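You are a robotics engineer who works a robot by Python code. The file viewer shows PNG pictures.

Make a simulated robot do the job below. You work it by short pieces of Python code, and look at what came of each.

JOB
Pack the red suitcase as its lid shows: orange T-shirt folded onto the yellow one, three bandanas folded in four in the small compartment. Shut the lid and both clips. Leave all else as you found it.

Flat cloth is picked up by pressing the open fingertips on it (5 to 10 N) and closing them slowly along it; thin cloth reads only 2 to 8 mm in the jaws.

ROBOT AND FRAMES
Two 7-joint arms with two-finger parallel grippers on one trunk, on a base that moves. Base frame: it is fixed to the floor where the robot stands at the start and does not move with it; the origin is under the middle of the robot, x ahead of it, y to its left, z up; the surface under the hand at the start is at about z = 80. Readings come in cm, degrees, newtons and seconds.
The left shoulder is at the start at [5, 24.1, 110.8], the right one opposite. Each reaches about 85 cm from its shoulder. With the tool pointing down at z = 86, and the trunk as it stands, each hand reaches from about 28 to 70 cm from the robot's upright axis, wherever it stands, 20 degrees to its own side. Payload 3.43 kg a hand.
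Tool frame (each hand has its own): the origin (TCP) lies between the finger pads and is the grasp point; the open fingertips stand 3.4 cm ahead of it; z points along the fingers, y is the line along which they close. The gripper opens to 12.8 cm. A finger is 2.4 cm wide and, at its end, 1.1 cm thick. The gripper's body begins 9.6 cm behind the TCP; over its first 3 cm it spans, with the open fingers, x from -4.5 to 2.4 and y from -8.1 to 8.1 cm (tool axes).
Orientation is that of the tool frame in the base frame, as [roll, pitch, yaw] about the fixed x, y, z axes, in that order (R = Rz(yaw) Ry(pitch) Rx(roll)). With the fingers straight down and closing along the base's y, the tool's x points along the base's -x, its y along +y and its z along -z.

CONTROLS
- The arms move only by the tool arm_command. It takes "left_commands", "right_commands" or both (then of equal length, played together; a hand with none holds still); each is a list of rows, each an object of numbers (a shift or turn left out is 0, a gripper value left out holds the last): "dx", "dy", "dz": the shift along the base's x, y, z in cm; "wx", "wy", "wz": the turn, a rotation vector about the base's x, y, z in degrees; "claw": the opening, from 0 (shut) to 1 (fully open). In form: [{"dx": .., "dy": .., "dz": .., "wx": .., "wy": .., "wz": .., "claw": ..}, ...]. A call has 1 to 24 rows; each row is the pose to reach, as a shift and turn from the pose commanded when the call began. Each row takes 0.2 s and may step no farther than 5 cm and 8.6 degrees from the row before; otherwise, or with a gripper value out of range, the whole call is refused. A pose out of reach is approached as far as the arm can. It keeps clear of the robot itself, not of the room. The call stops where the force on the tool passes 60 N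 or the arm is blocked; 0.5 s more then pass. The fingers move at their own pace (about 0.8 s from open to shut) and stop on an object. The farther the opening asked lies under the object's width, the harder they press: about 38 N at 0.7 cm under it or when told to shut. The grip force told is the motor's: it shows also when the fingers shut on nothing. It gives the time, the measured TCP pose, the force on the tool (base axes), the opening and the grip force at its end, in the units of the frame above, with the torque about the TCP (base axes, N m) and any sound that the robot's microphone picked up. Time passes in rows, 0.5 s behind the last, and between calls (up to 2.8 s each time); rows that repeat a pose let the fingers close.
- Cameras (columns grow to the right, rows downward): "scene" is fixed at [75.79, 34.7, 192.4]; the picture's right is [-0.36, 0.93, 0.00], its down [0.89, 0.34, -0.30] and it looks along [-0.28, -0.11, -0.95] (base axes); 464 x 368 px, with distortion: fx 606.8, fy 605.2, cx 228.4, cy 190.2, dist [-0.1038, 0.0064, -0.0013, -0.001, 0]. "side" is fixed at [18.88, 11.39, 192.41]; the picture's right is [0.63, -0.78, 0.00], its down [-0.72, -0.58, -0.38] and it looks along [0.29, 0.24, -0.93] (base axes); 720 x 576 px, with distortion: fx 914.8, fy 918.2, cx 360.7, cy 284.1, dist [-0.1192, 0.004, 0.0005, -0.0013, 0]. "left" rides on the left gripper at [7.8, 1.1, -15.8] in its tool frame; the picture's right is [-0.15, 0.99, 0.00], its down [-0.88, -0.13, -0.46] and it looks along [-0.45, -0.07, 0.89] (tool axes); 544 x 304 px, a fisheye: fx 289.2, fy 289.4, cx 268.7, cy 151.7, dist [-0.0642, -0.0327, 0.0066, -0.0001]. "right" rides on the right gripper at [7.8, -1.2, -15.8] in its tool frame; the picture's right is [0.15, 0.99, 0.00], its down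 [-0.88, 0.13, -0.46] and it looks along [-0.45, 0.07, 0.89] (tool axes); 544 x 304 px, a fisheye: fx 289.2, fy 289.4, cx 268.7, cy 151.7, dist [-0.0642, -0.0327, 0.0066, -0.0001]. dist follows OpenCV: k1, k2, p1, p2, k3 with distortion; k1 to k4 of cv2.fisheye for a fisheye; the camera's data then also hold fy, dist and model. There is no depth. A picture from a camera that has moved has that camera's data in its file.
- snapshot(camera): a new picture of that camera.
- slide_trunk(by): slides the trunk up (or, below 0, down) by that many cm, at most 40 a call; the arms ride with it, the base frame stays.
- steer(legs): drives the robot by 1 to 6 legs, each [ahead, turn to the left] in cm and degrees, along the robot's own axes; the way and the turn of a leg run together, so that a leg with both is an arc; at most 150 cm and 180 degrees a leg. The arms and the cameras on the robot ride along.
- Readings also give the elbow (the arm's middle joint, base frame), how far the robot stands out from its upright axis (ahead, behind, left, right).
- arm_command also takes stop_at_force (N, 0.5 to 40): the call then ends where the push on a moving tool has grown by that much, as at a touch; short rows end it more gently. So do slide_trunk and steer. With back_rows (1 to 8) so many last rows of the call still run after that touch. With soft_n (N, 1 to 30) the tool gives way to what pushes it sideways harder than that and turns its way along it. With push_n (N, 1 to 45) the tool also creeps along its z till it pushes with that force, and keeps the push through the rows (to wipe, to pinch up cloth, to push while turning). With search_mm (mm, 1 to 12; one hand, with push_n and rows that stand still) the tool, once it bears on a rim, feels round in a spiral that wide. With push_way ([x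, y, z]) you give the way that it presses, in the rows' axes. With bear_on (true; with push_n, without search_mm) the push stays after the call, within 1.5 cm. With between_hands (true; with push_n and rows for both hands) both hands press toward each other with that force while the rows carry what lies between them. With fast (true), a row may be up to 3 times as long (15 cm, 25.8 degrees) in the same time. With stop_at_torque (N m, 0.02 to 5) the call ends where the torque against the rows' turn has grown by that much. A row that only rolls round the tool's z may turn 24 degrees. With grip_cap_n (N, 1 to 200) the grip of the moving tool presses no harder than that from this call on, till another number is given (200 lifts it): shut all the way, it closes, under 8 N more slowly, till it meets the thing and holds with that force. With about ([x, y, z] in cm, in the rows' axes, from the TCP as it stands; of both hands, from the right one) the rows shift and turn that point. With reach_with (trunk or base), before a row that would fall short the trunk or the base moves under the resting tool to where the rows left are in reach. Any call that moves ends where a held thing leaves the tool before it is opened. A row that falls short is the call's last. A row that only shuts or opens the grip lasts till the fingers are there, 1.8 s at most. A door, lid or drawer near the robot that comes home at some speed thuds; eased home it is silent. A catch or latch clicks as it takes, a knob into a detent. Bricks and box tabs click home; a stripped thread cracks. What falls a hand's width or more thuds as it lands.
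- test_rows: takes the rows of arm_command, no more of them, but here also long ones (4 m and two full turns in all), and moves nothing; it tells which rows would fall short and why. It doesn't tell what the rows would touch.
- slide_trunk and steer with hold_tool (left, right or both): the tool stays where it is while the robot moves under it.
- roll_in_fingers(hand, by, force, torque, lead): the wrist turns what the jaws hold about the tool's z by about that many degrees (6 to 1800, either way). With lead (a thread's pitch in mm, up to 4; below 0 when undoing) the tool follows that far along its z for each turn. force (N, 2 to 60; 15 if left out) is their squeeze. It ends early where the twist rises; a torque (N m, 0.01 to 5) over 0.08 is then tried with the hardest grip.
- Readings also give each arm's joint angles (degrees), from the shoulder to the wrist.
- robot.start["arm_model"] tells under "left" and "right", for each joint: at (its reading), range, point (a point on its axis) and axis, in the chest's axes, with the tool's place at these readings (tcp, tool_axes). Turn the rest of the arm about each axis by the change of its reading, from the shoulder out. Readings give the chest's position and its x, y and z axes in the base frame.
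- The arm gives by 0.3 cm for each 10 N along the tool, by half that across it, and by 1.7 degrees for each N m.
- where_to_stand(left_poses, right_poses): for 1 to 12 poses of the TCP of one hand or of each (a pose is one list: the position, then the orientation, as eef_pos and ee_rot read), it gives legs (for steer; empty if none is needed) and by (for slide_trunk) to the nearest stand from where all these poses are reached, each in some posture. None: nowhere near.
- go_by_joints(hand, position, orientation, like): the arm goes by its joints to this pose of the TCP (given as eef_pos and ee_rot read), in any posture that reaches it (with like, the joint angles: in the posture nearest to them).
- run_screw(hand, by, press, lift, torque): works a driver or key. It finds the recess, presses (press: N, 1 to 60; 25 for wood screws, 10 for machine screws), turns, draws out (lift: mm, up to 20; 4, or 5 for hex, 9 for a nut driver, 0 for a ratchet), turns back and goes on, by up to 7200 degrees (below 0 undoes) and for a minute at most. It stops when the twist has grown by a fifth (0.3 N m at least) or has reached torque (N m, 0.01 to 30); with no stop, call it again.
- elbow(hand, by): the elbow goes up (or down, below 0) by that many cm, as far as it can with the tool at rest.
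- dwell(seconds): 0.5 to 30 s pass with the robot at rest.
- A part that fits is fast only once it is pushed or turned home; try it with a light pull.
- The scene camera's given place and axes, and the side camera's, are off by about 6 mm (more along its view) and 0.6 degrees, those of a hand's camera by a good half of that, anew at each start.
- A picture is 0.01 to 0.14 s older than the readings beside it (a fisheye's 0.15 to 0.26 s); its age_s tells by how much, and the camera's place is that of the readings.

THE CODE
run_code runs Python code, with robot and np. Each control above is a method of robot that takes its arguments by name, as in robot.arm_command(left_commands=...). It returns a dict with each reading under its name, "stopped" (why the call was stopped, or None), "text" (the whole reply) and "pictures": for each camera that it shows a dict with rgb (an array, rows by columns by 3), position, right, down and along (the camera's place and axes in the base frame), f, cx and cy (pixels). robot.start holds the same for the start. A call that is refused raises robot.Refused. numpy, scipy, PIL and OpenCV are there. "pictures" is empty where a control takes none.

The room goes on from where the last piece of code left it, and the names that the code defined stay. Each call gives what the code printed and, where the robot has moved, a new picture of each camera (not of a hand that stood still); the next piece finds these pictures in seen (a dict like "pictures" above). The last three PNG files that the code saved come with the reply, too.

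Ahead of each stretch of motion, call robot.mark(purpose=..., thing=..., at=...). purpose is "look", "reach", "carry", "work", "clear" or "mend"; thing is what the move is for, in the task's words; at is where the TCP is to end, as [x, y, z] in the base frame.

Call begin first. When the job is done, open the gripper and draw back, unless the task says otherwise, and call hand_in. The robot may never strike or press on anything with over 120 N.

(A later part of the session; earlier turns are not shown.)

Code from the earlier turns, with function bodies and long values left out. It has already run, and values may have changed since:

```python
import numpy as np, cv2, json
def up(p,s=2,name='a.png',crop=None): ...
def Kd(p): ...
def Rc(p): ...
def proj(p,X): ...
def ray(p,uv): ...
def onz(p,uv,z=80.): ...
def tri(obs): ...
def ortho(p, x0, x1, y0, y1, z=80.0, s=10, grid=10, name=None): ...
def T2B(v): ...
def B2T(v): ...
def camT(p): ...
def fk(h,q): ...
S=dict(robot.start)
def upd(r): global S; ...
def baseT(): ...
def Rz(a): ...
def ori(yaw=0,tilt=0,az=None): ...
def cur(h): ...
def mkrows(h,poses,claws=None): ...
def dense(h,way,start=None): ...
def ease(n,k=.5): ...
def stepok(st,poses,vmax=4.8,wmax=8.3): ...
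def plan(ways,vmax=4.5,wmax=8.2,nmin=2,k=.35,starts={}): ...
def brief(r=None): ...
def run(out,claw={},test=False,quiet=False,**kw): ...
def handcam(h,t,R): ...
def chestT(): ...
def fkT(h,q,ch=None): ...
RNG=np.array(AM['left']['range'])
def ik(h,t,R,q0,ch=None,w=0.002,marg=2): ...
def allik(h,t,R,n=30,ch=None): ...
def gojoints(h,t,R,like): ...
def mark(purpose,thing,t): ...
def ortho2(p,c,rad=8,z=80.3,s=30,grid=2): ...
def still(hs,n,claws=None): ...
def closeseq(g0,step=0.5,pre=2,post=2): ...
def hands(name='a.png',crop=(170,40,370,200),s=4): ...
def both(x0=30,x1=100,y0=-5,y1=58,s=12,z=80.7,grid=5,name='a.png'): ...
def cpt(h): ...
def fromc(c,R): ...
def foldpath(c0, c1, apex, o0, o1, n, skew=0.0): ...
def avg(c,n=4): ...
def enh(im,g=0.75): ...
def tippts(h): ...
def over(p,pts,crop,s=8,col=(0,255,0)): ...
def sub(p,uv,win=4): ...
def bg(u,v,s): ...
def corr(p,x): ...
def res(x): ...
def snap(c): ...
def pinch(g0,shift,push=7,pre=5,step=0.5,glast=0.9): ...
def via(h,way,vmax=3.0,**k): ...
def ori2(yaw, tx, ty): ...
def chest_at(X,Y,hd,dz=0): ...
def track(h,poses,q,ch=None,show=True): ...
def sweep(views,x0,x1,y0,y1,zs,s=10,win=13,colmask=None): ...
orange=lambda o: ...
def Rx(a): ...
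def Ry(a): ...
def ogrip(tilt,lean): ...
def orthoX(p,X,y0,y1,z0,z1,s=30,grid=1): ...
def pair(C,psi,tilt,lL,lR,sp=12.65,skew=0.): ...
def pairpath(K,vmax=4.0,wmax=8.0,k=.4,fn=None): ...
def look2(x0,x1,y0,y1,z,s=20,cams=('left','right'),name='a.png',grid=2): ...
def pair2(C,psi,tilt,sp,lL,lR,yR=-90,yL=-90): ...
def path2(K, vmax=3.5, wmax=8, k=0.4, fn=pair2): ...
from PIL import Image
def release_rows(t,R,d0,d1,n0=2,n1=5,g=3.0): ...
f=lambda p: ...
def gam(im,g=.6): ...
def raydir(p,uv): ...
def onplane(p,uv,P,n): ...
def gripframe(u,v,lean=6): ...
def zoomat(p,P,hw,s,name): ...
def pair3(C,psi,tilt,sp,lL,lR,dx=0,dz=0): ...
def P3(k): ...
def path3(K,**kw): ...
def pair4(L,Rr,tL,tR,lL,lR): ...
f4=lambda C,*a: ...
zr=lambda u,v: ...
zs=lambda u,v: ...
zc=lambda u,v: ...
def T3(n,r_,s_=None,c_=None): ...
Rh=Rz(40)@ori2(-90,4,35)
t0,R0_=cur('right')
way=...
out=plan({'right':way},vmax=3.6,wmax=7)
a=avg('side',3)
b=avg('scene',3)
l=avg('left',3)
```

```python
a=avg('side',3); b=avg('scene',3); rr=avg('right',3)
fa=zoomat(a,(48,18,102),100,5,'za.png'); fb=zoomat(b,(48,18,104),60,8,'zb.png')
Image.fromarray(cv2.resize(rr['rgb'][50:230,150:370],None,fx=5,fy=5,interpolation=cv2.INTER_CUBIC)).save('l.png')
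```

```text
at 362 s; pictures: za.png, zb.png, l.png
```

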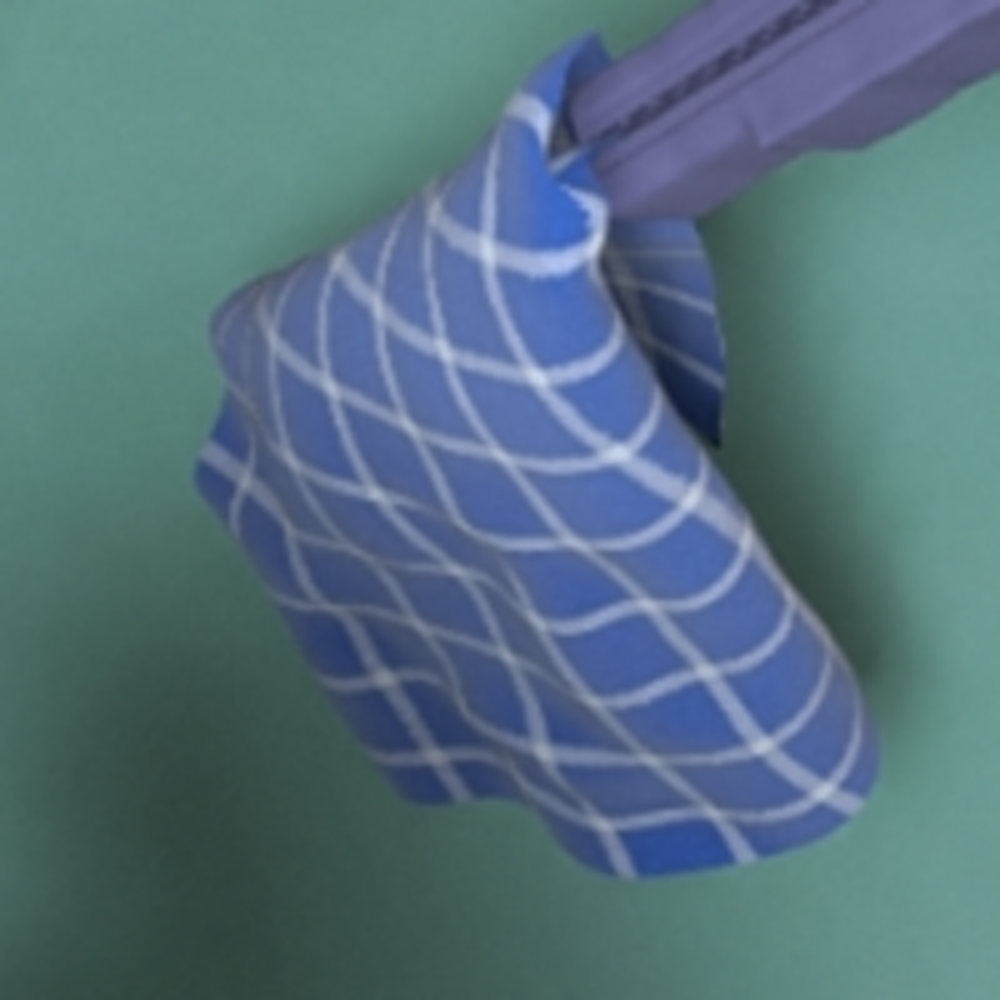

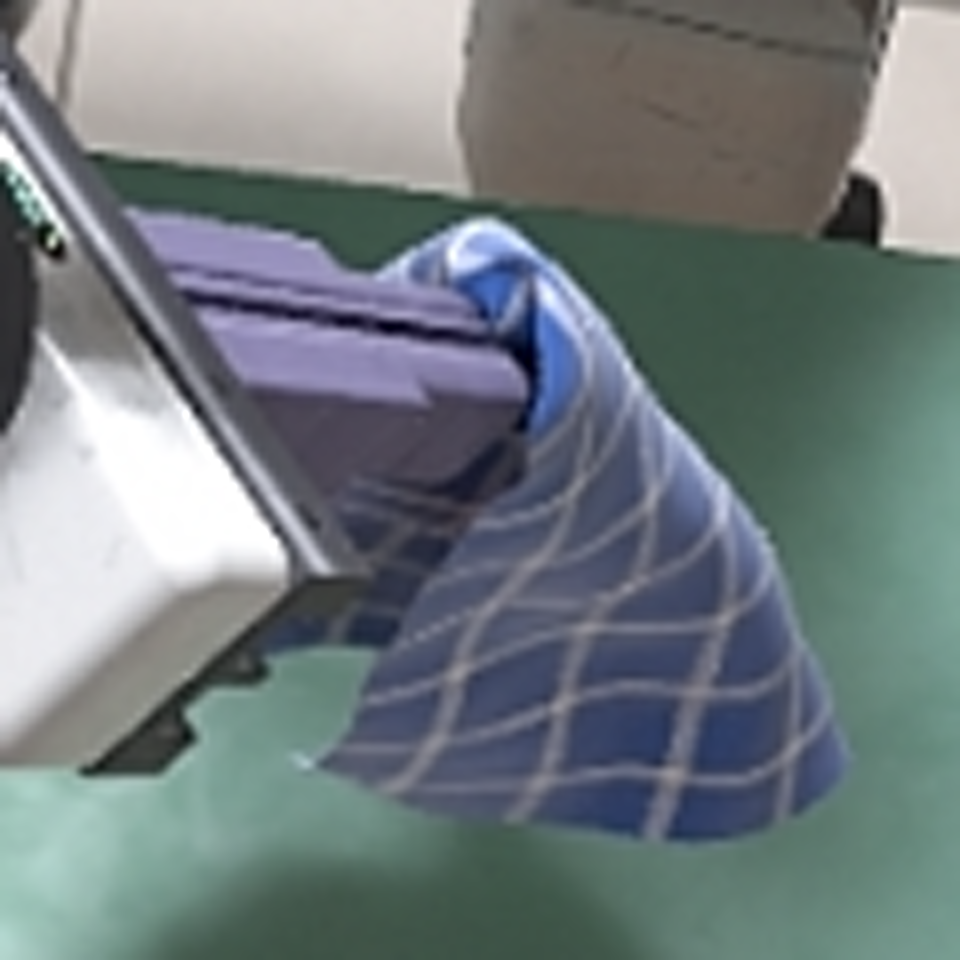

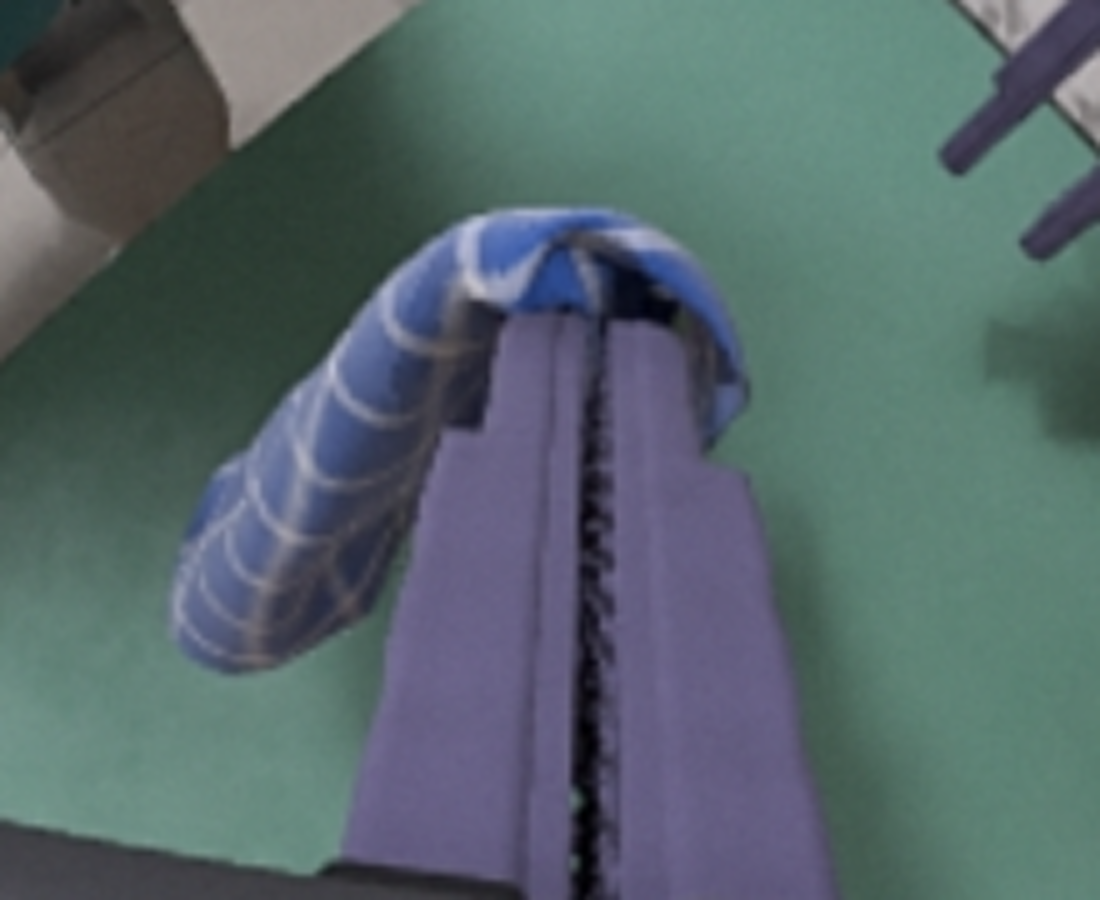

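```python
print('A',tri([(a,fa(720,445)),(b,fb(298,762))]))
print('top corner',tri([(a,fa(592,32)),(b,fb(528,440))]))
print('bulge',tri([(a,fa(212,325)),(b,fb(850,770))]))
# epipolar curves
def epi(pa,uv,pb,zs):
    return proj(pb,np.array([onz(pa,uv,z) for z in zs]))
def tozoom(f,uv):
    o=np.array(f(0,0)); s=1/(np.array(f(1,1))-o); return (np.array(uv)-o)*s
zs=[84,88,92,96,100,104]
for nm,uv in [('A side',(720,445)),('diag',(195,470)),('bulgeL',(212,325)),('bulgeR',(875,780))]:
    print(nm,[ (z,onz(a,fa(*uv),z).round(1)[:2].tolist(),tozoom(fb,q).round().tolist()) for z,q in zip(zs,epi(a,fa(*uv),b,zs))])
print('A scene',[ (z,onz(b,fb(298,762),z).round(1)[:2].tolist(),tozoom(fa,q).round().tolist()) for z,q in zip(zs,epi(b,fb(298,762),a,zs))])
```

```text
A (array([52.36399968, 14.86501436, 98.15815047]), [0.16, 0.16])
top corner (array([ 52.16829313,  18.46181297, 117.05928552]), [0.02, 0.02])
bulge (array([50.59214892, 26.29194787, 96.51663453]), [0.08, 0.08])
A side [(84, [57.1, 15.9], [297.0, 1149.0]), (88, [55.8, 15.5], [293.0, 1049.0]), (92, [54.5, 15.2], [289.0, 942.0]), (96, [53.1, 14.9], [285.0, 828.0]), (100, [51.8, 14.6], [280.0, 705.0]), (104, [50.4, 14.2], [275.0, 574.0])]
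diag [(84, [50.9, 27.4], [823.0, 947.0]), (88, [49.8, 26.6], [816.0, 849.0]), (92, [48.7, 25.9], [808.0, 745.0]), (96, [47.5, 25.1], [800.0, 634.0]), (100, [46.4, 24.4], [792.0, 516.0]), (104, [45.3, 23.6], [782.0, 388.0])]
bulgeL [(84, [54.5, 28.7], [867.0, 1104.0]), (88, [53.2, 27.9], [860.0, 1005.0]), (92, [52.0, 27.1], [852.0, 899.0]), (96, [50.8, 26.3], [843.0, 786.0]), (100, [49.5, 25.5], [834.0, 664.0]), (104, [48.3, 24.7], [825.0, 534.0])]
bulgeR [(84, [51.0, 8.9], [32.0, 855.0]), (88, [49.8, 8.9], [30.0, 758.0]), (92, [48.7, 8.8], [28.0, 655.0]), (96, [47.6, 8.7], [26.0, 545.0]), (100, [46.5, 8.7], [23.0, 428.0]), (104, [45.4, 8.6], [21.0, 302.0])]
A scene [(84, [47.9, 14.8], [605.0, 788.0]), (88, [49.2, 14.8], [631.0, 698.0]), (92, [50.4, 14.9], [659.0, 602.0]), (96, [51.7, 15.0], [689.0, 499.0]), (100, [52.9, 15.1], [721.0, 390.0]), (104, [54.2, 15.1], [755.0, 272.0])]
at 362 s; pictures: none, as the robot has not moved
```

```python
a=avg('side',6); b=avg('scene',6); rr=avg('right',6)
fa2=zoomat(a,(50.5,17,114),45,11,'za.png'); fb2=zoomat(b,(51,17,108),42,12,'zb.png')
im=np.array(Image.open('zb.png')); Image.fromarray(gam(im,0.6) if True else im).save('zb.png')
Image.fromarray(gam(cv2.resize(rr['rgb'][80:200,175:315],None,fx=8,fy=8,interpolation=cv2.INTER_CUBIC),0.7)).save('l.png')
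```

```text
at 362 s; pictures: za.png, zb.png, l.png
```

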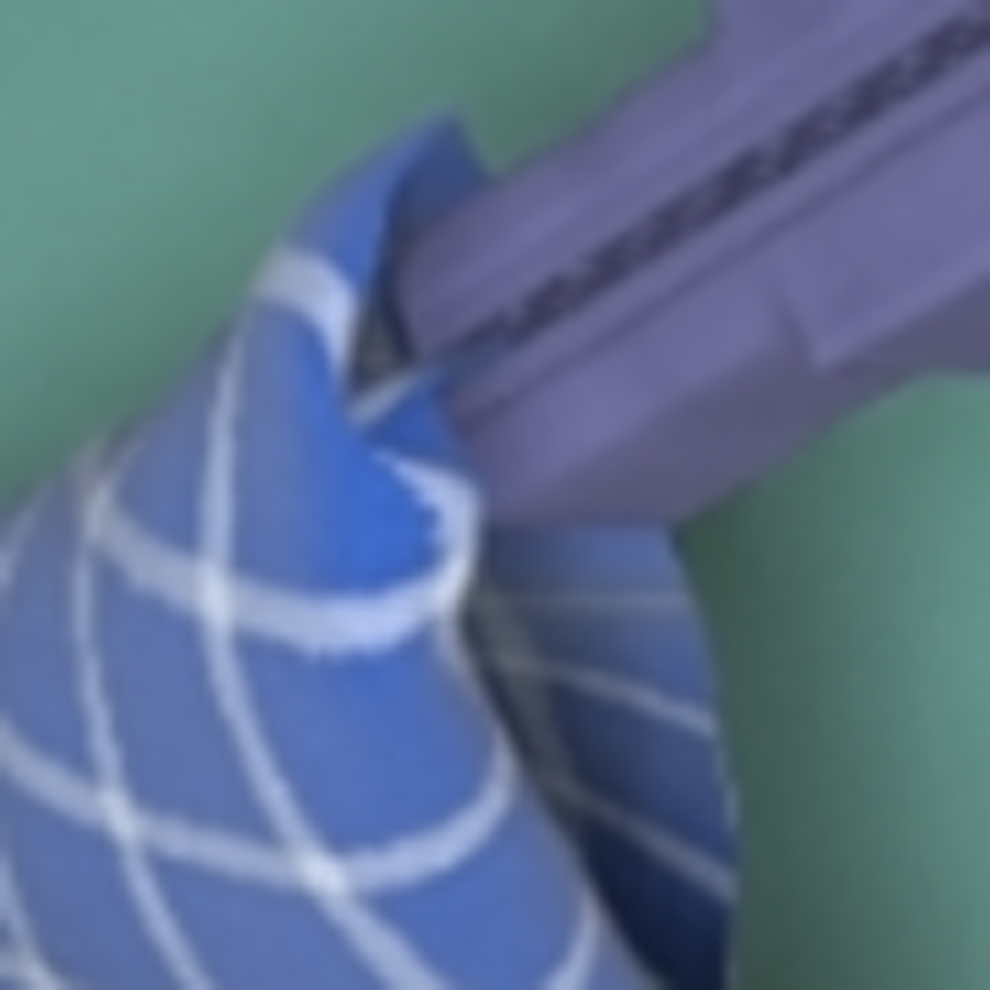

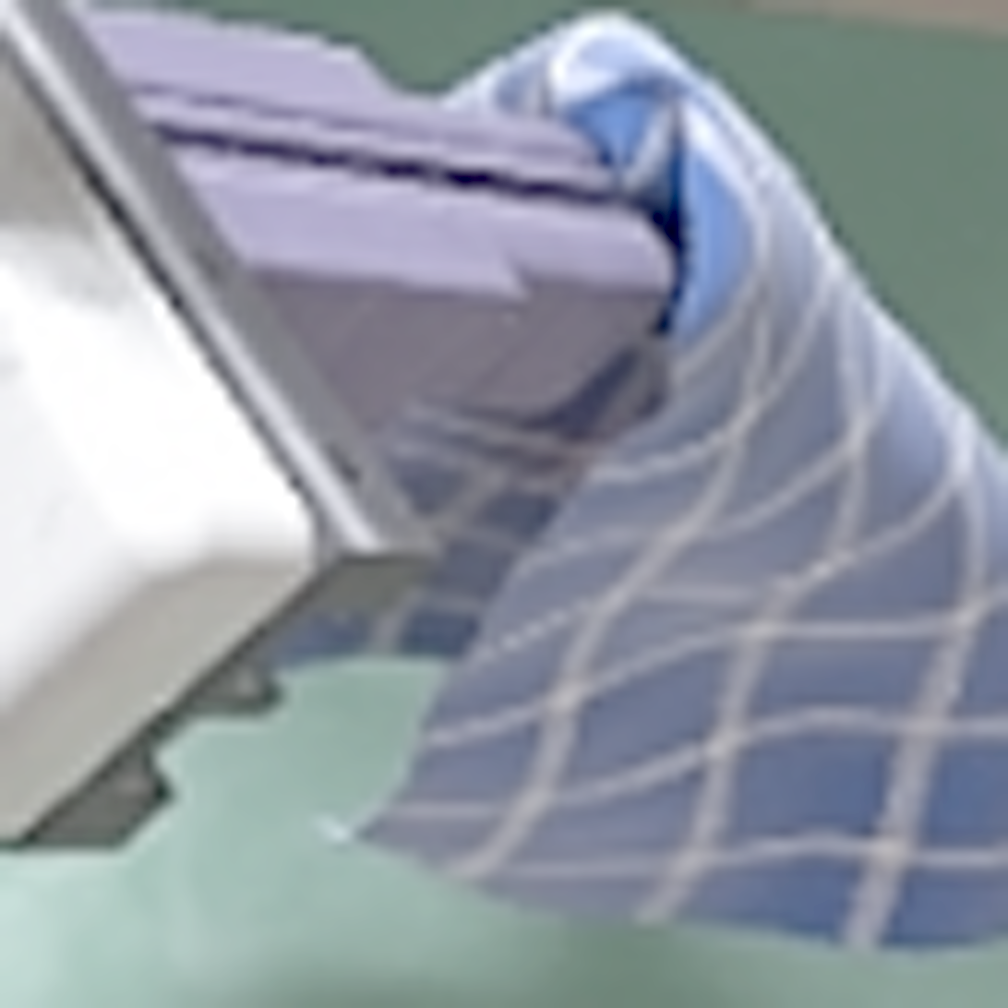

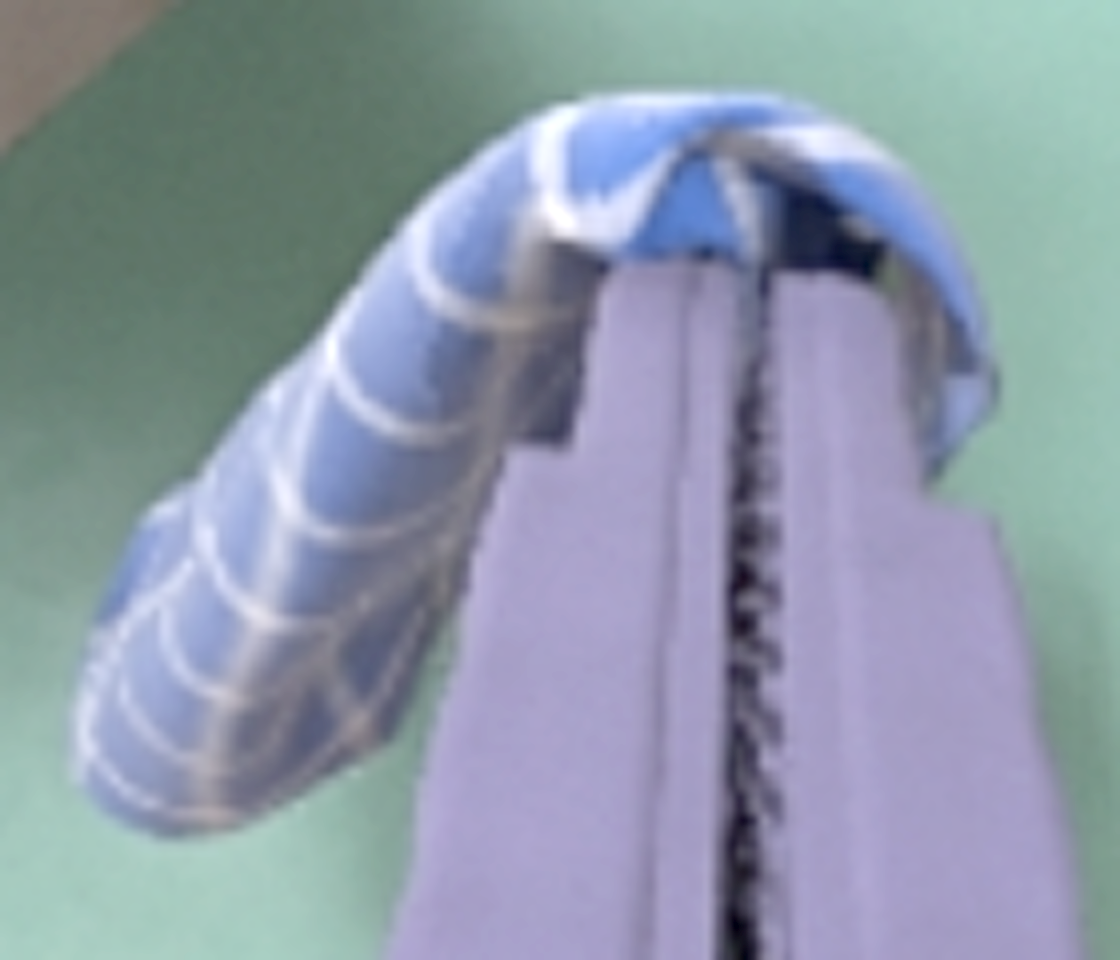

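```python
zs=[96,98,100,102,104,106,108,110,112,114]
for uv in [(695,250),(712,303),(725,385),(720,445)]:
    print(uv,[ (z,tozoom(fb,q).round().astype(int).tolist()) for z,q in zip(zs,epi(a,fa(*uv),b,zs))])
# wider, brightened views
fa3=zoomat(a,(52,14,100),40,12,'za.png'); Image.fromarray(gam(np.array(Image.open('za.png')),0.7)).save('za.png')
# shadows
Image.fromarray(np.hstack([enh(ortho(a,35,80,-5,45,z=80.1,s=14,grid=5)),enh(ortho(b,35,80,-5,45,z=80.1,s=14,grid=5))])).save('a.png')
```

```text
(695, 250) [(96, [378, 1026]), (98, [376, 964]), (100, [373, 901]), (102, [370, 835]), (104, [367, 766]), (106, [364, 695]), (108, [361, 622]), (110, [357, 545]), (112, [354, 466]), (114, [350, 384])]
(712, 303) [(96, [342, 974]), (98, [339, 913]), (100, [337, 850]), (102, [334, 784]), (104, [331, 716]), (106, [328, 646]), (108, [325, 573]), (110, [322, 497]), (112, [319, 418]), (114, [315, 336])]
(725, 385) [(96, [300, 892]), (98, [298, 831]), (100, [295, 768]), (102, [293, 703]), (104, [290, 636]), (106, [287, 567]), (108, [284, 494]), (110, [281, 419]), (112, [278, 341]), (114, [275, 260])]
(720, 445) [(96, [285, 828]), (98, [282, 767]), (100, [280, 705]), (102, [278, 641]), (104, [275, 574]), (106, [272, 505]), (108, [270, 434]), (110, [267, 359]), (112, [264, 282]), (114, [261, 202])]
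at 362 s; pictures: za.png, a.png
```

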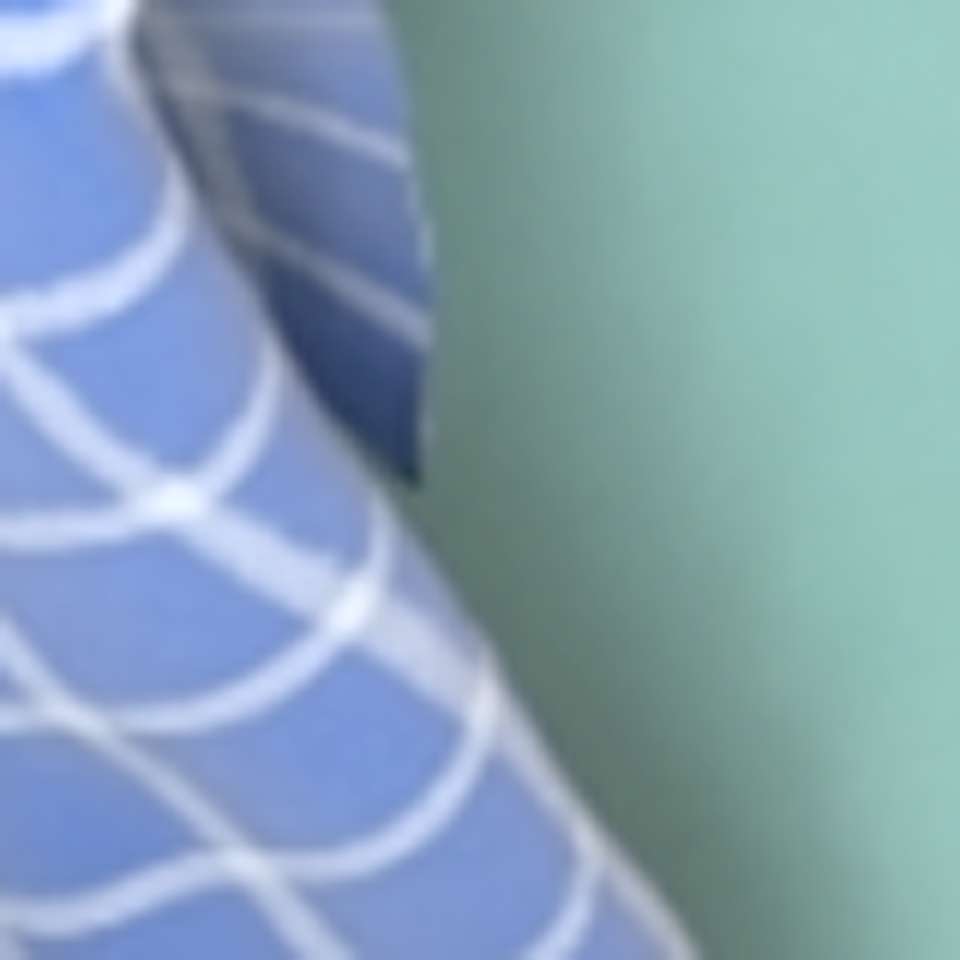

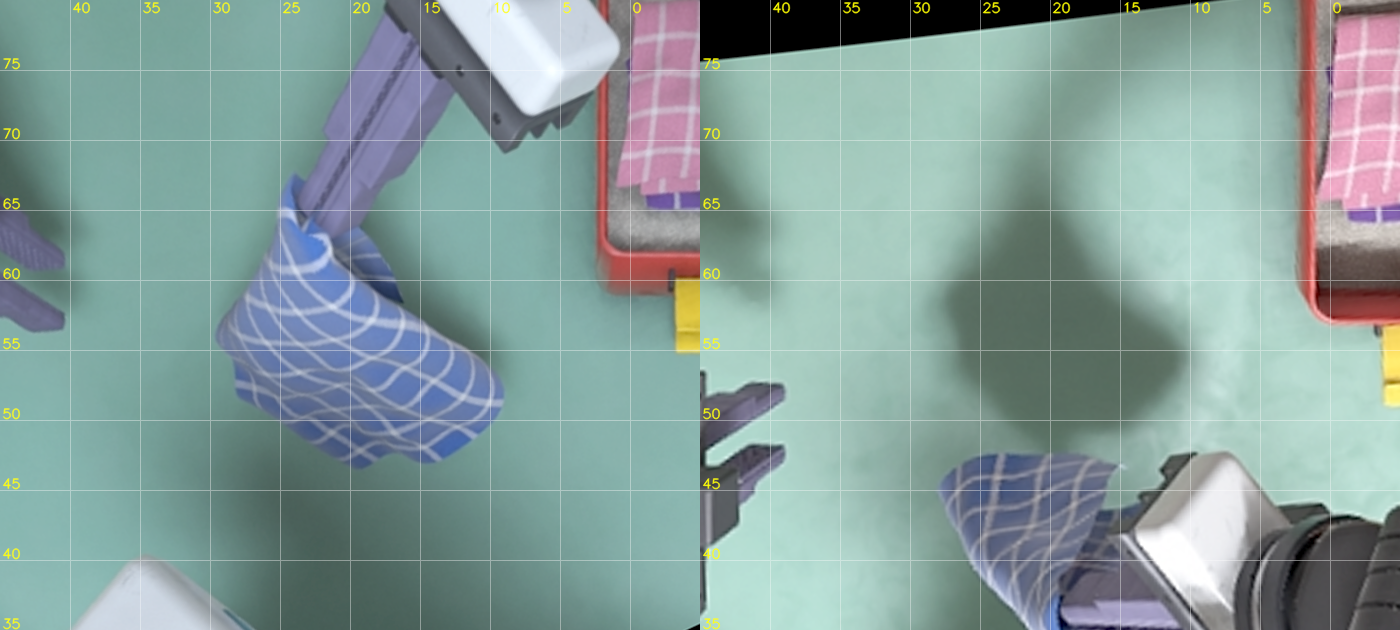

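```python
for z in [92,94,96,98]:
    P=onz(rr,(175+385/8,80+740/8),z); print(z,P.round(1),np.linalg.norm(P-cur('right')[0]).round(1),tozoom(fb,proj(b,P[None])[0]).round(),tozoom(fa,proj(a,P[None])[0]).round())
# bulge R lowest point
print(tri([(rr,(175+130/8,80+815/8)),(a,fa(860,815))]))
# bottom edge of flap A from scene, assuming the cloth's side lengths
for uv,z in [((400,795),97.5),((515,820),97),((655,840),96.5),((785,825),96.3)]:
    print(uv,onz(b,fb(*uv),z).round(1))
```

```text
92 [49.9 13.2 92. ] 24.2 [222. 729.] [718. 655.]
94 [50.  13.1 94. ] 22.3 [220. 704.] [727. 627.]
96 [50.1 13.1 96. ] 20.3 [217. 679.] [737. 598.]
98 [50.1 13.1 98. ] 18.4 [215. 652.] [747. 568.]
(array([47.63364773,  8.71694573, 92.81693892]), [0.04, 0.04])
(400, 795) [52.6 17.2 97.5]
(515, 820) [52.7 19.6 97. ]
(655, 840) [52.6 22.5 96.5]
(785, 825) [51.9 25.2 96.3]
at 362 s; pictures: none, as the robot has not moved
```

```python
print(RNG)
tR,RR_=cur('right'); qR=np.array(S['right_joint angles']); qL=np.array(S['left_joint angles'])
A0=np.array([52.4,14.9,98.2]); u0=np.array([.2,.12,.97]); v0=np.array([-.1,.98,-.1]); u0/=np.linalg.norm(u0); v0-=u0*(u0@v0); v0/=np.linalg.norm(v0)
def trackq(h,poses,q):
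    em=0
    for t,R in poses:
        q,e=ik(h,np.array(t,float),R,q); em=max(em,e)
    return q,em
res=[]
for D in [-130,-150,-170,-190]:
  for tilt in [30,15]:
    for P in [(48,8,117),(52,8,117),(56,8,119),(52,12,117),(56,13,117),(48,13,117),(52,16,116)]:
        Rr1=ori(-50+D,tilt,124+D)
        way=[(tR+(np.array(P)-tR)*f,ori(-50+D*f,35+(tilt-35)*min(1,2*f),124+D*f)) for f in np.linspace(.125,1,8)]
        q,e=trackq('right',way,qR)
        Z=Rz(D); A=np.array(P)+Z@(A0-tR); RL=gripframe(Z@u0,Z@v0); G=A+1.25*Z@u0+1.7*Z@v0
        f,_=dense('left',[(G-7*RL[:,2],RL)])
        ql,el=trackq('left',[f(x) for x in np.linspace(.2,1,5)]+[(G,RL)],qL)
        print(D,tilt,P,'R',round(e,2),q.round(0),'| L',round(el,2),ql.round(0)) if e<1 and el<1.5 else None
```

```text
[[ -66.  170.]
 [ -23.  147.]
 [-147.  147.]
 [   2.  144.]
 [-164.  164.]
 [-115.  115.]
 [-172.  172.]]
-170 30 (52, 8, 117) R 0.0 [ 164.  -16. -127.   68.  -33.   92.   88.] | L 0.01 [ 34.  67. -53. 134. 144. -10. -91.]
-170 30 (56, 8, 119) R 0.0 [ 157.  -19. -128.   54.  -37.   98.   83.] | L 0.0 [ 46.  65. -58. 127. 147. -13. -88.]
-170 30 (56, 13, 117) R 0.34 [137. -21. -94.  46. -74. 113.  95.] | L 0.01 [ 18.  65. -29. 125. 143. -26. -88.]
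-170 15 (52, 8, 117) R 0.0 [ 157.  -11. -127.   61.  -27.   96.   84.] | L 0.01 [ 34.  67. -53. 134. 144. -10. -91.]
-170 15 (56, 8, 119) R 0.0 [ 149.  -16. -127.   43.  -32.  105.   78.] | L 0.0 [ 46.  65. -58. 127. 147. -13. -88.]
-170 15 (56, 13, 117) R 0.04 [136. -21. -99.  33. -60. 113.  87.] | L 0.01 [ 18.  65. -29. 125. 143. -26. -88.]
-190 30 (48, 8, 117) R 0.0 [ 164.  -21. -127.   62.  -29.  104.  106.] | L 0.0 [ 35.  62. -48. 123. 150. -39. -95.]
-190 30 (52, 8, 117) R 0.0 [ 152.  -21. -121.   52.  -42.  109.  106.] | L 0.0 [ 44.  59. -54. 114. 154. -42. -97.]
-190 15 (48, 8, 117) R 0.0 [ 163.  -14. -131.   64.  -19.   99.  102.] | L 0.0 [ 35.  62. -48. 123. 150. -39. -95.]
-190 15 (52, 8, 117) R 0.0 [ 155.  -17. -132.   53.  -23.  103.  100.] | L 0.0 [ 44.  59. -54. 114. 154. -42. -97.]
-190 15 (56, 8, 119) R 0.32 [ 144.  -21. -128.   31.  -34.  113.   95.] | L 0.0 [ 53.  56. -58. 106. 156. -46. -95.]
-190 15 (52, 12, 117) R 0.0 [ 147.  -21. -119.   41.  -35.  110.  106.] | L 0.0 [ 34.  62. -42. 113. 154. -50. -96.]
-190 15 (48, 13, 117) R 0.0 [ 157.  -21. -126.   51.  -21.  105.  106.] | L 0.01 [ 18.  64. -27. 121. 150. -49. -94.]
at 362 s; pictures: none, as the robot has not moved
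```

```python
RLw=gripframe(np.array([0,0.17,.985]),np.array([0.17,-.97,.0])/np.linalg.norm([.17,.97]) if False else None) if False else ori(-82,78,-82)
wayR=[((53,10,117),ori(-55,8,119))]
wayL=[((52,33,97),ori(-86,45,-86)),((49.5,27.5,101),RLw)]
out=plan({'right':wayR,'left':wayL},vmax=3.6,wmax=7.5)
t=run(out,test=True)
print(track('left',out['left'][::3]+[out['left'][-1]],qL))
```

```text
11 rows: every row is in reach
l [54. 37. 95.] [ 94.  74. -75. 109. 109. -96. -45.] 0.0 elb [ 31.  62. 112.] wr [ 54.  44. 121.]
l [53. 34. 96.] [ 90.  84. -76. 110. 123. -82. -53.] 0.0 elb [ 26.  64. 111.] wr [ 52.  50. 118.]
l [51. 31. 98.] [ 87.  94. -82. 113. 142. -67. -68.] 0.0 elb [ 21.  65. 111.] wr [ 49.  54. 113.]
l [ 50.  28. 100.] [ 86.  99. -92. 118. 162. -57. -86.] 0.0 elb [ 19.  65. 111.] wr [ 46.  54. 108.]
l [ 50.  28. 101.] [ 110.  100. -115.  119.  162.  -56.  -86.] 0.0 elb [ 18.  65. 109.] wr [ 46.  54. 107.]
[ 109.68946104  100.26094796 -115.38502456  118.99221901  162.          -56.04211631  -86.17538643]
at 362 s; pictures: scene, side
```

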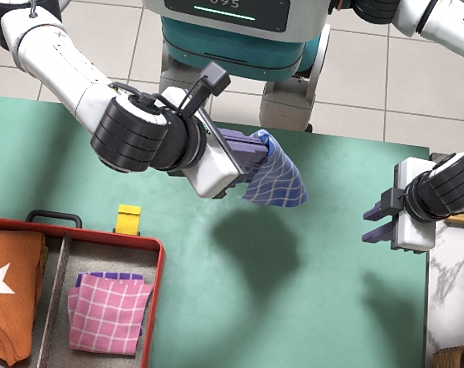

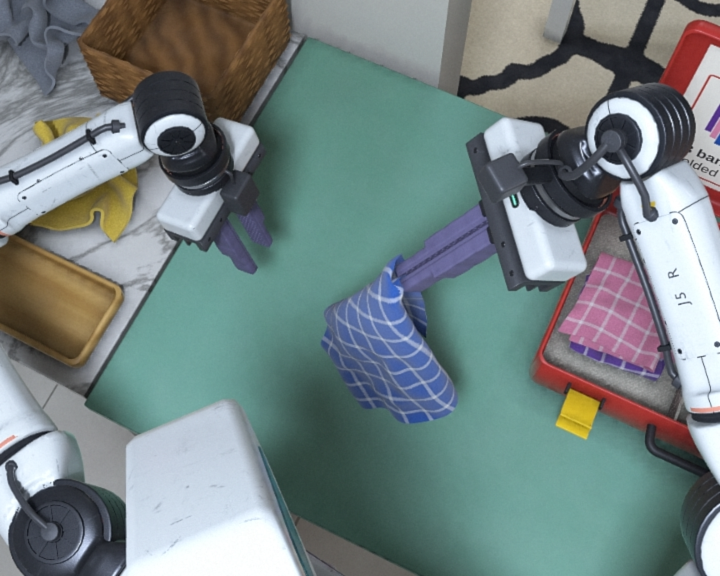

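```python
wayL=[((52,33,97),ori(-84,42,-84)),((50,27.5,100),ori(-78,68,-78))]
out=plan({'right':wayR,'left':wayL},vmax=3.6,wmax=7)
mark('reach','second corner of the blue bandana',(50,27.5,100))
r=run(out,claw={'left':3.5/12.8})
```

```text
stopped: None | t 364.7
left tip [ 49.98  27.53 100.  ] tilt 68 az -78 y [0.98 0.21 0.  ] F [ 0.3  0.8 -1.1] gap 3.45 grip 0.2 q [85.3, 100.4, -87.2, 123.6, 152.7, -51.0, -74.1]
right tip [ 53.02  10.   117.03] tilt 8 az 120 y [0.82 0.57 0.01] F [-0.8  0.1 -1.9] gap 0.2 grip 17.7 q [131.1, -2.9, -93.4, 47.0, -46.5, 110.1, -72.1]
left joints allow a turn about the tool's z of: [100.0, -250.0] | right joints allow a turn about the tool's z of: [260.0, -100.0]
at 365 s; pictures: scene, right, left, side
```

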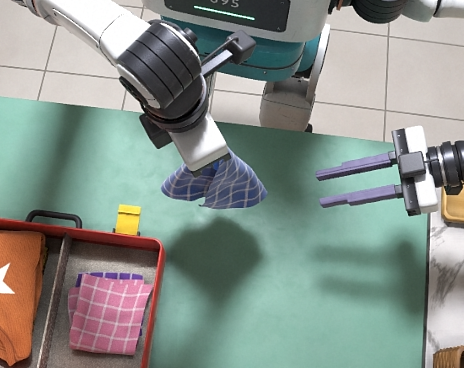

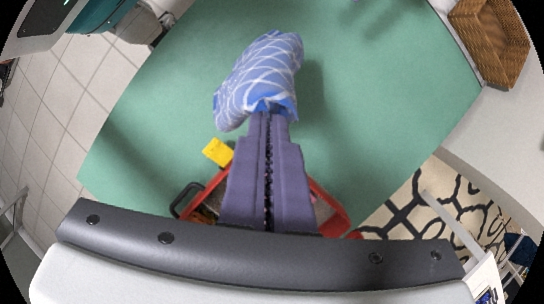

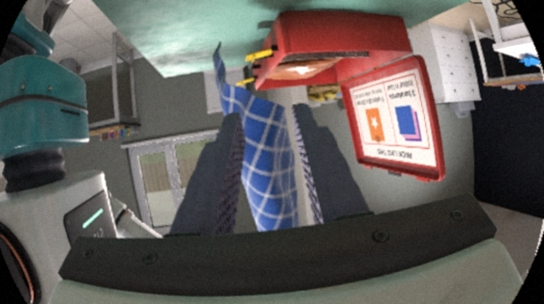

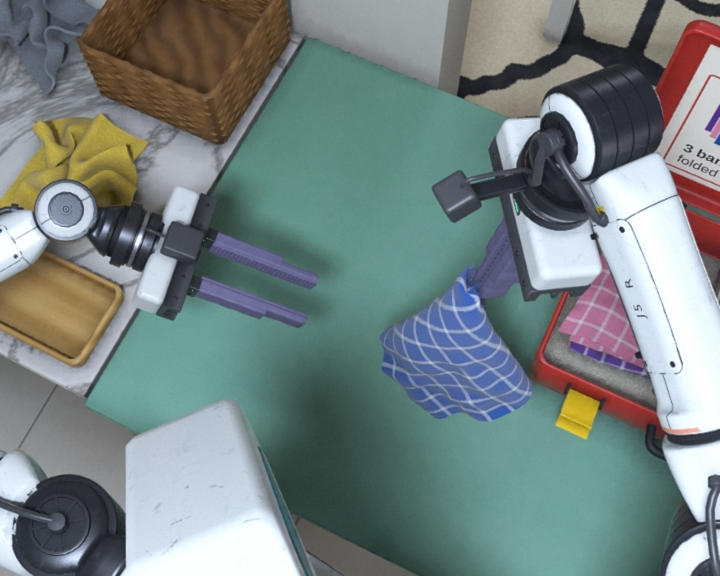

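```python
a=snap('side'); b=snap('scene'); l=snap('left'); a=snap('side'); b=snap('scene'); l=snap('left');a=snap('side'); b=snap('scene'); l=snap('left')
```

```text
at 367 s; pictures: none, as the robot has not moved
```

```python
a=avg('side',3); b=avg('scene',3); l=avg('left',3); rr=avg('right',3)
fa=zoomat(a,(52,11,102),100,5,'za.png'); fb=zoomat(b,(52,11,104),60,8,'zb.png')
Image.fromarray(cv2.resize(np.rot90(l['rgb'],2),None,fx=2.5,fy=2.5,interpolation=cv2.INTER_CUBIC)).save('l.png')
```

```text
at 367 s; pictures: za.png, zb.png, l.png
```

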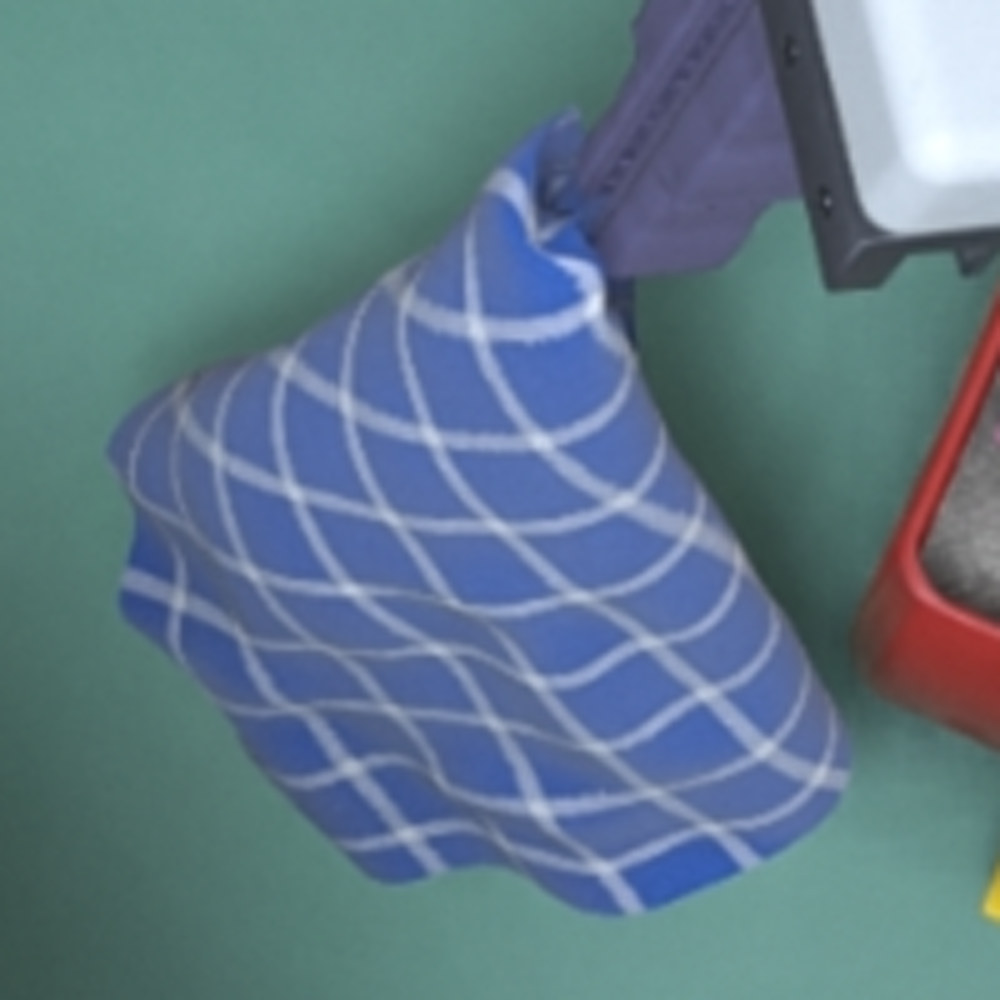

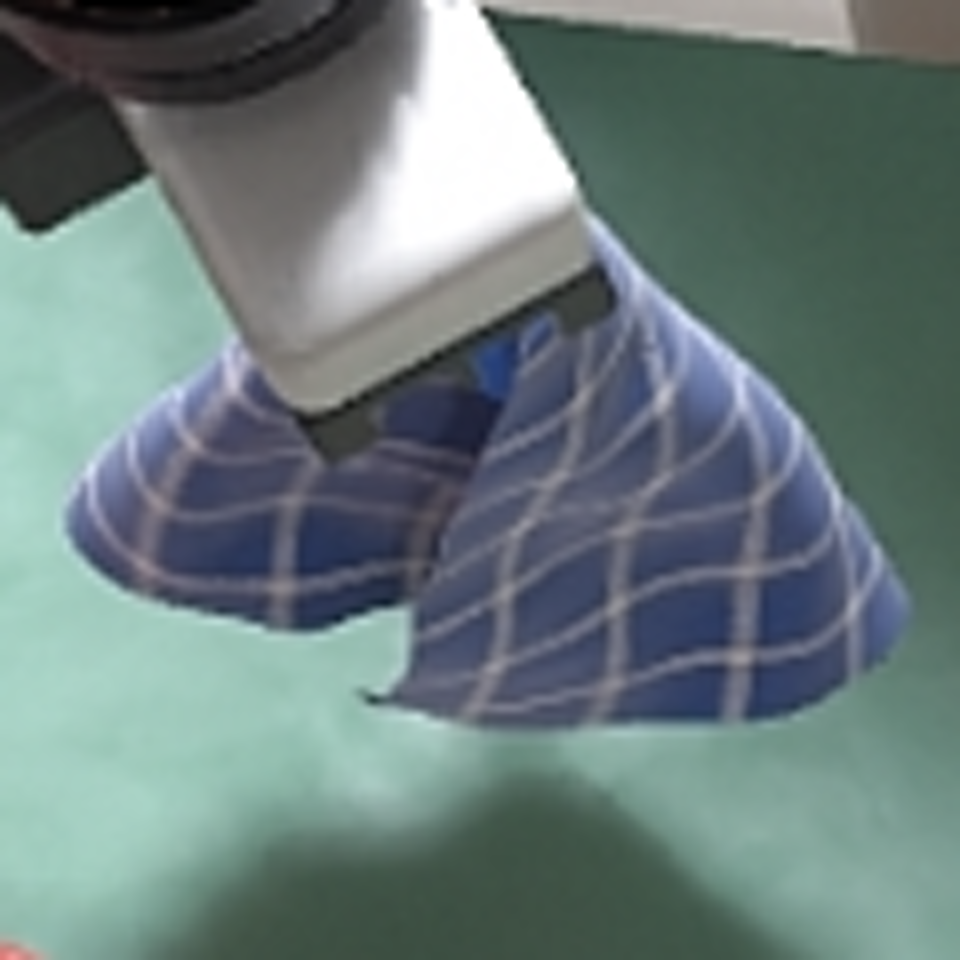

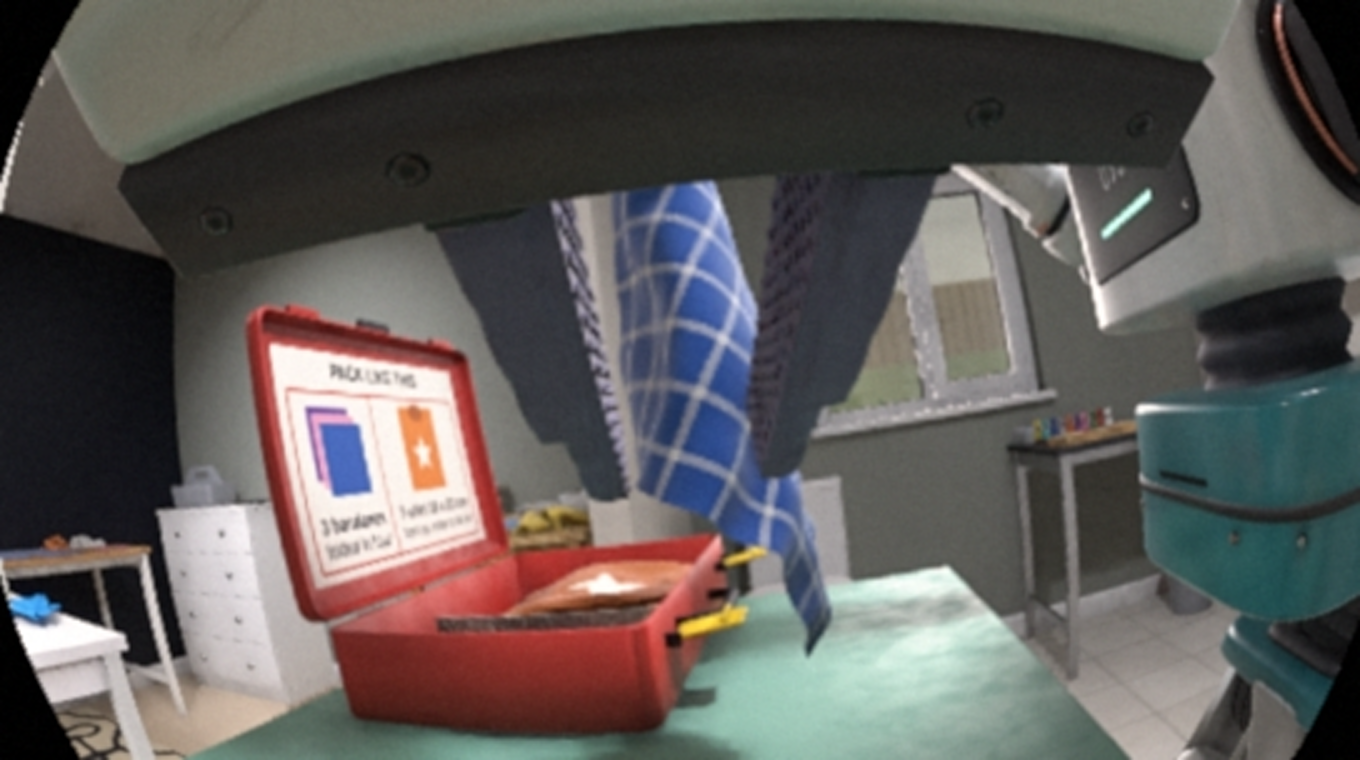

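```python
LID2=l
tR,RR_=cur('right')
for P,D in [((53,12,118),-165),((54,10,118),-165),((53,11,118),-175)]:
    way=[(tR+(np.array(P)-tR)*f,Rz(D*f)@RR_) for f in (.33,.66,1)]
    out=plan({'right':way},vmax=3.6,wmax=8.2); t=run(out,test=True)
print(onz(b,fb(360,690),98.3), onz(b,fb(360,690),99.3))
```

```text
24 rows: every row is in reach
24 rows: every row is in reach
26 rows: every row is in reach
[54.7113743   8.75352645 98.3       ] [54.99782028  8.83745328 99.3       ]
at 367 s; pictures: scene, side
```

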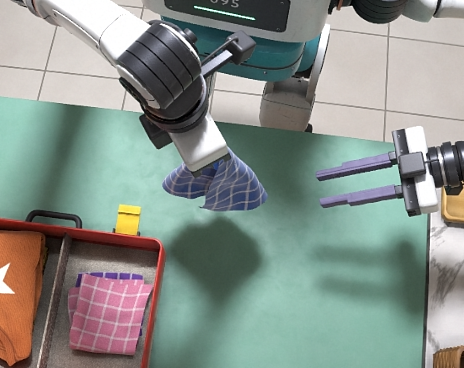

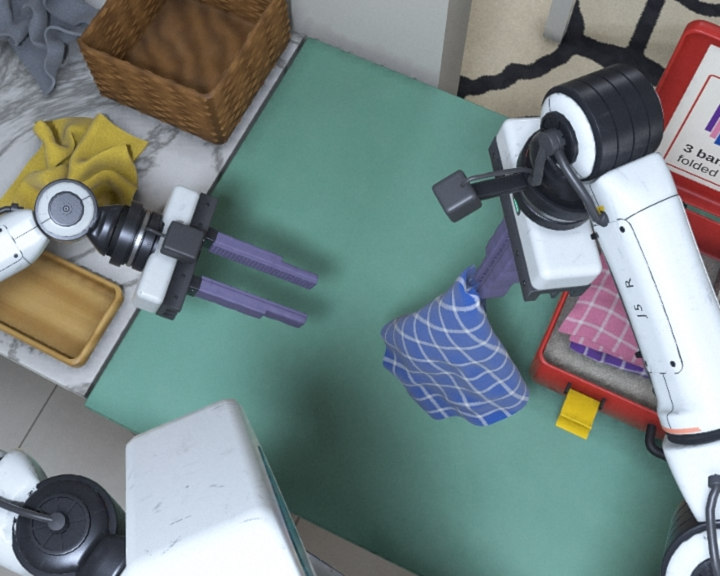

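```python
P,D=(53.5,11.5,118),-160
way=[(tR+(np.array(P)-tR)*f,Rz(D*f)@RR_) for f in (.33,.66,1)]
out=plan({'right':way},vmax=3.6,wmax=8.4,k=.3)
mark('carry','blue bandana',P)
r=run(out)
```

```text
stopped: None | t 372.2
left tip [49.99 27.57 99.97] tilt 68 az -78 y [0.98 0.21 0.  ] F [-0.2 -0.3 -0.3] gap 3.45 grip 0.0 q [85.2, 100.4, -87.2, 123.5, 152.6, -51.1, -74.1]
right tip [ 53.49  11.52 117.97] tilt 8 az -39 y [-0.57 -0.82  0.01] F [-1.3 -1.6 -0.5] gap 0.2 grip 16.8 q [147.2, -15.1, -120.7, 44.0, -29.6, 104.4, 79.0]
right joints allow a turn about the tool's z of: [20.0, -260.0]
at 372 s; pictures: scene, right, side
```

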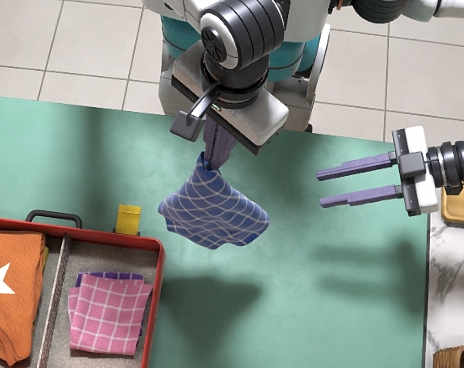

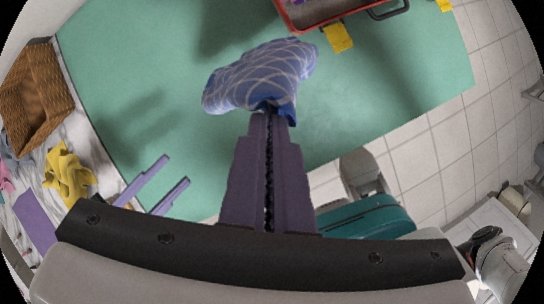

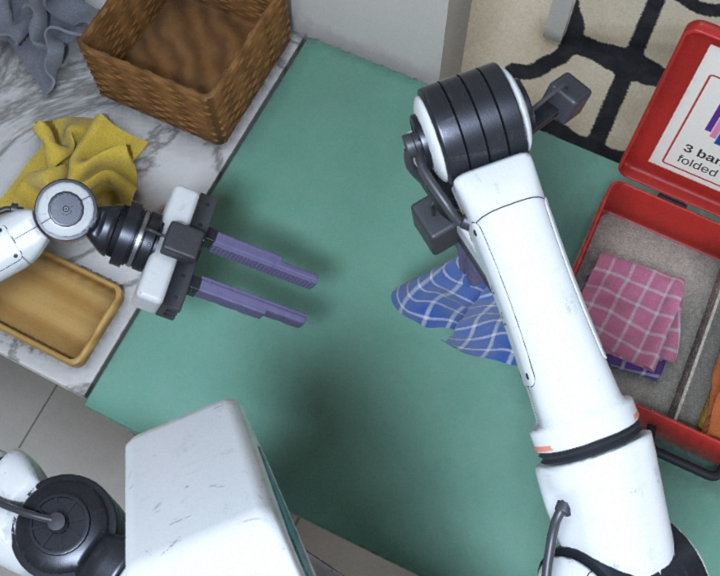

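```python
for i in range(3): a=snap('side'); b=snap('scene'); l=snap('left')
```

```text
at 374 s; pictures: none, as the robot has not moved
```

```python
a=avg('side',3); b=avg('scene',3); l=avg('left',3)
fa=zoomat(a,(52,11,103),80,6,'za.png'); fb=zoomat(b,(52,11,104),60,8,'zb.png')
fl=zoomat(l,(51.5,12,100),90,6,'l.png')
```

```text
at 374 s; pictures: za.png, zb.png, l.png
```

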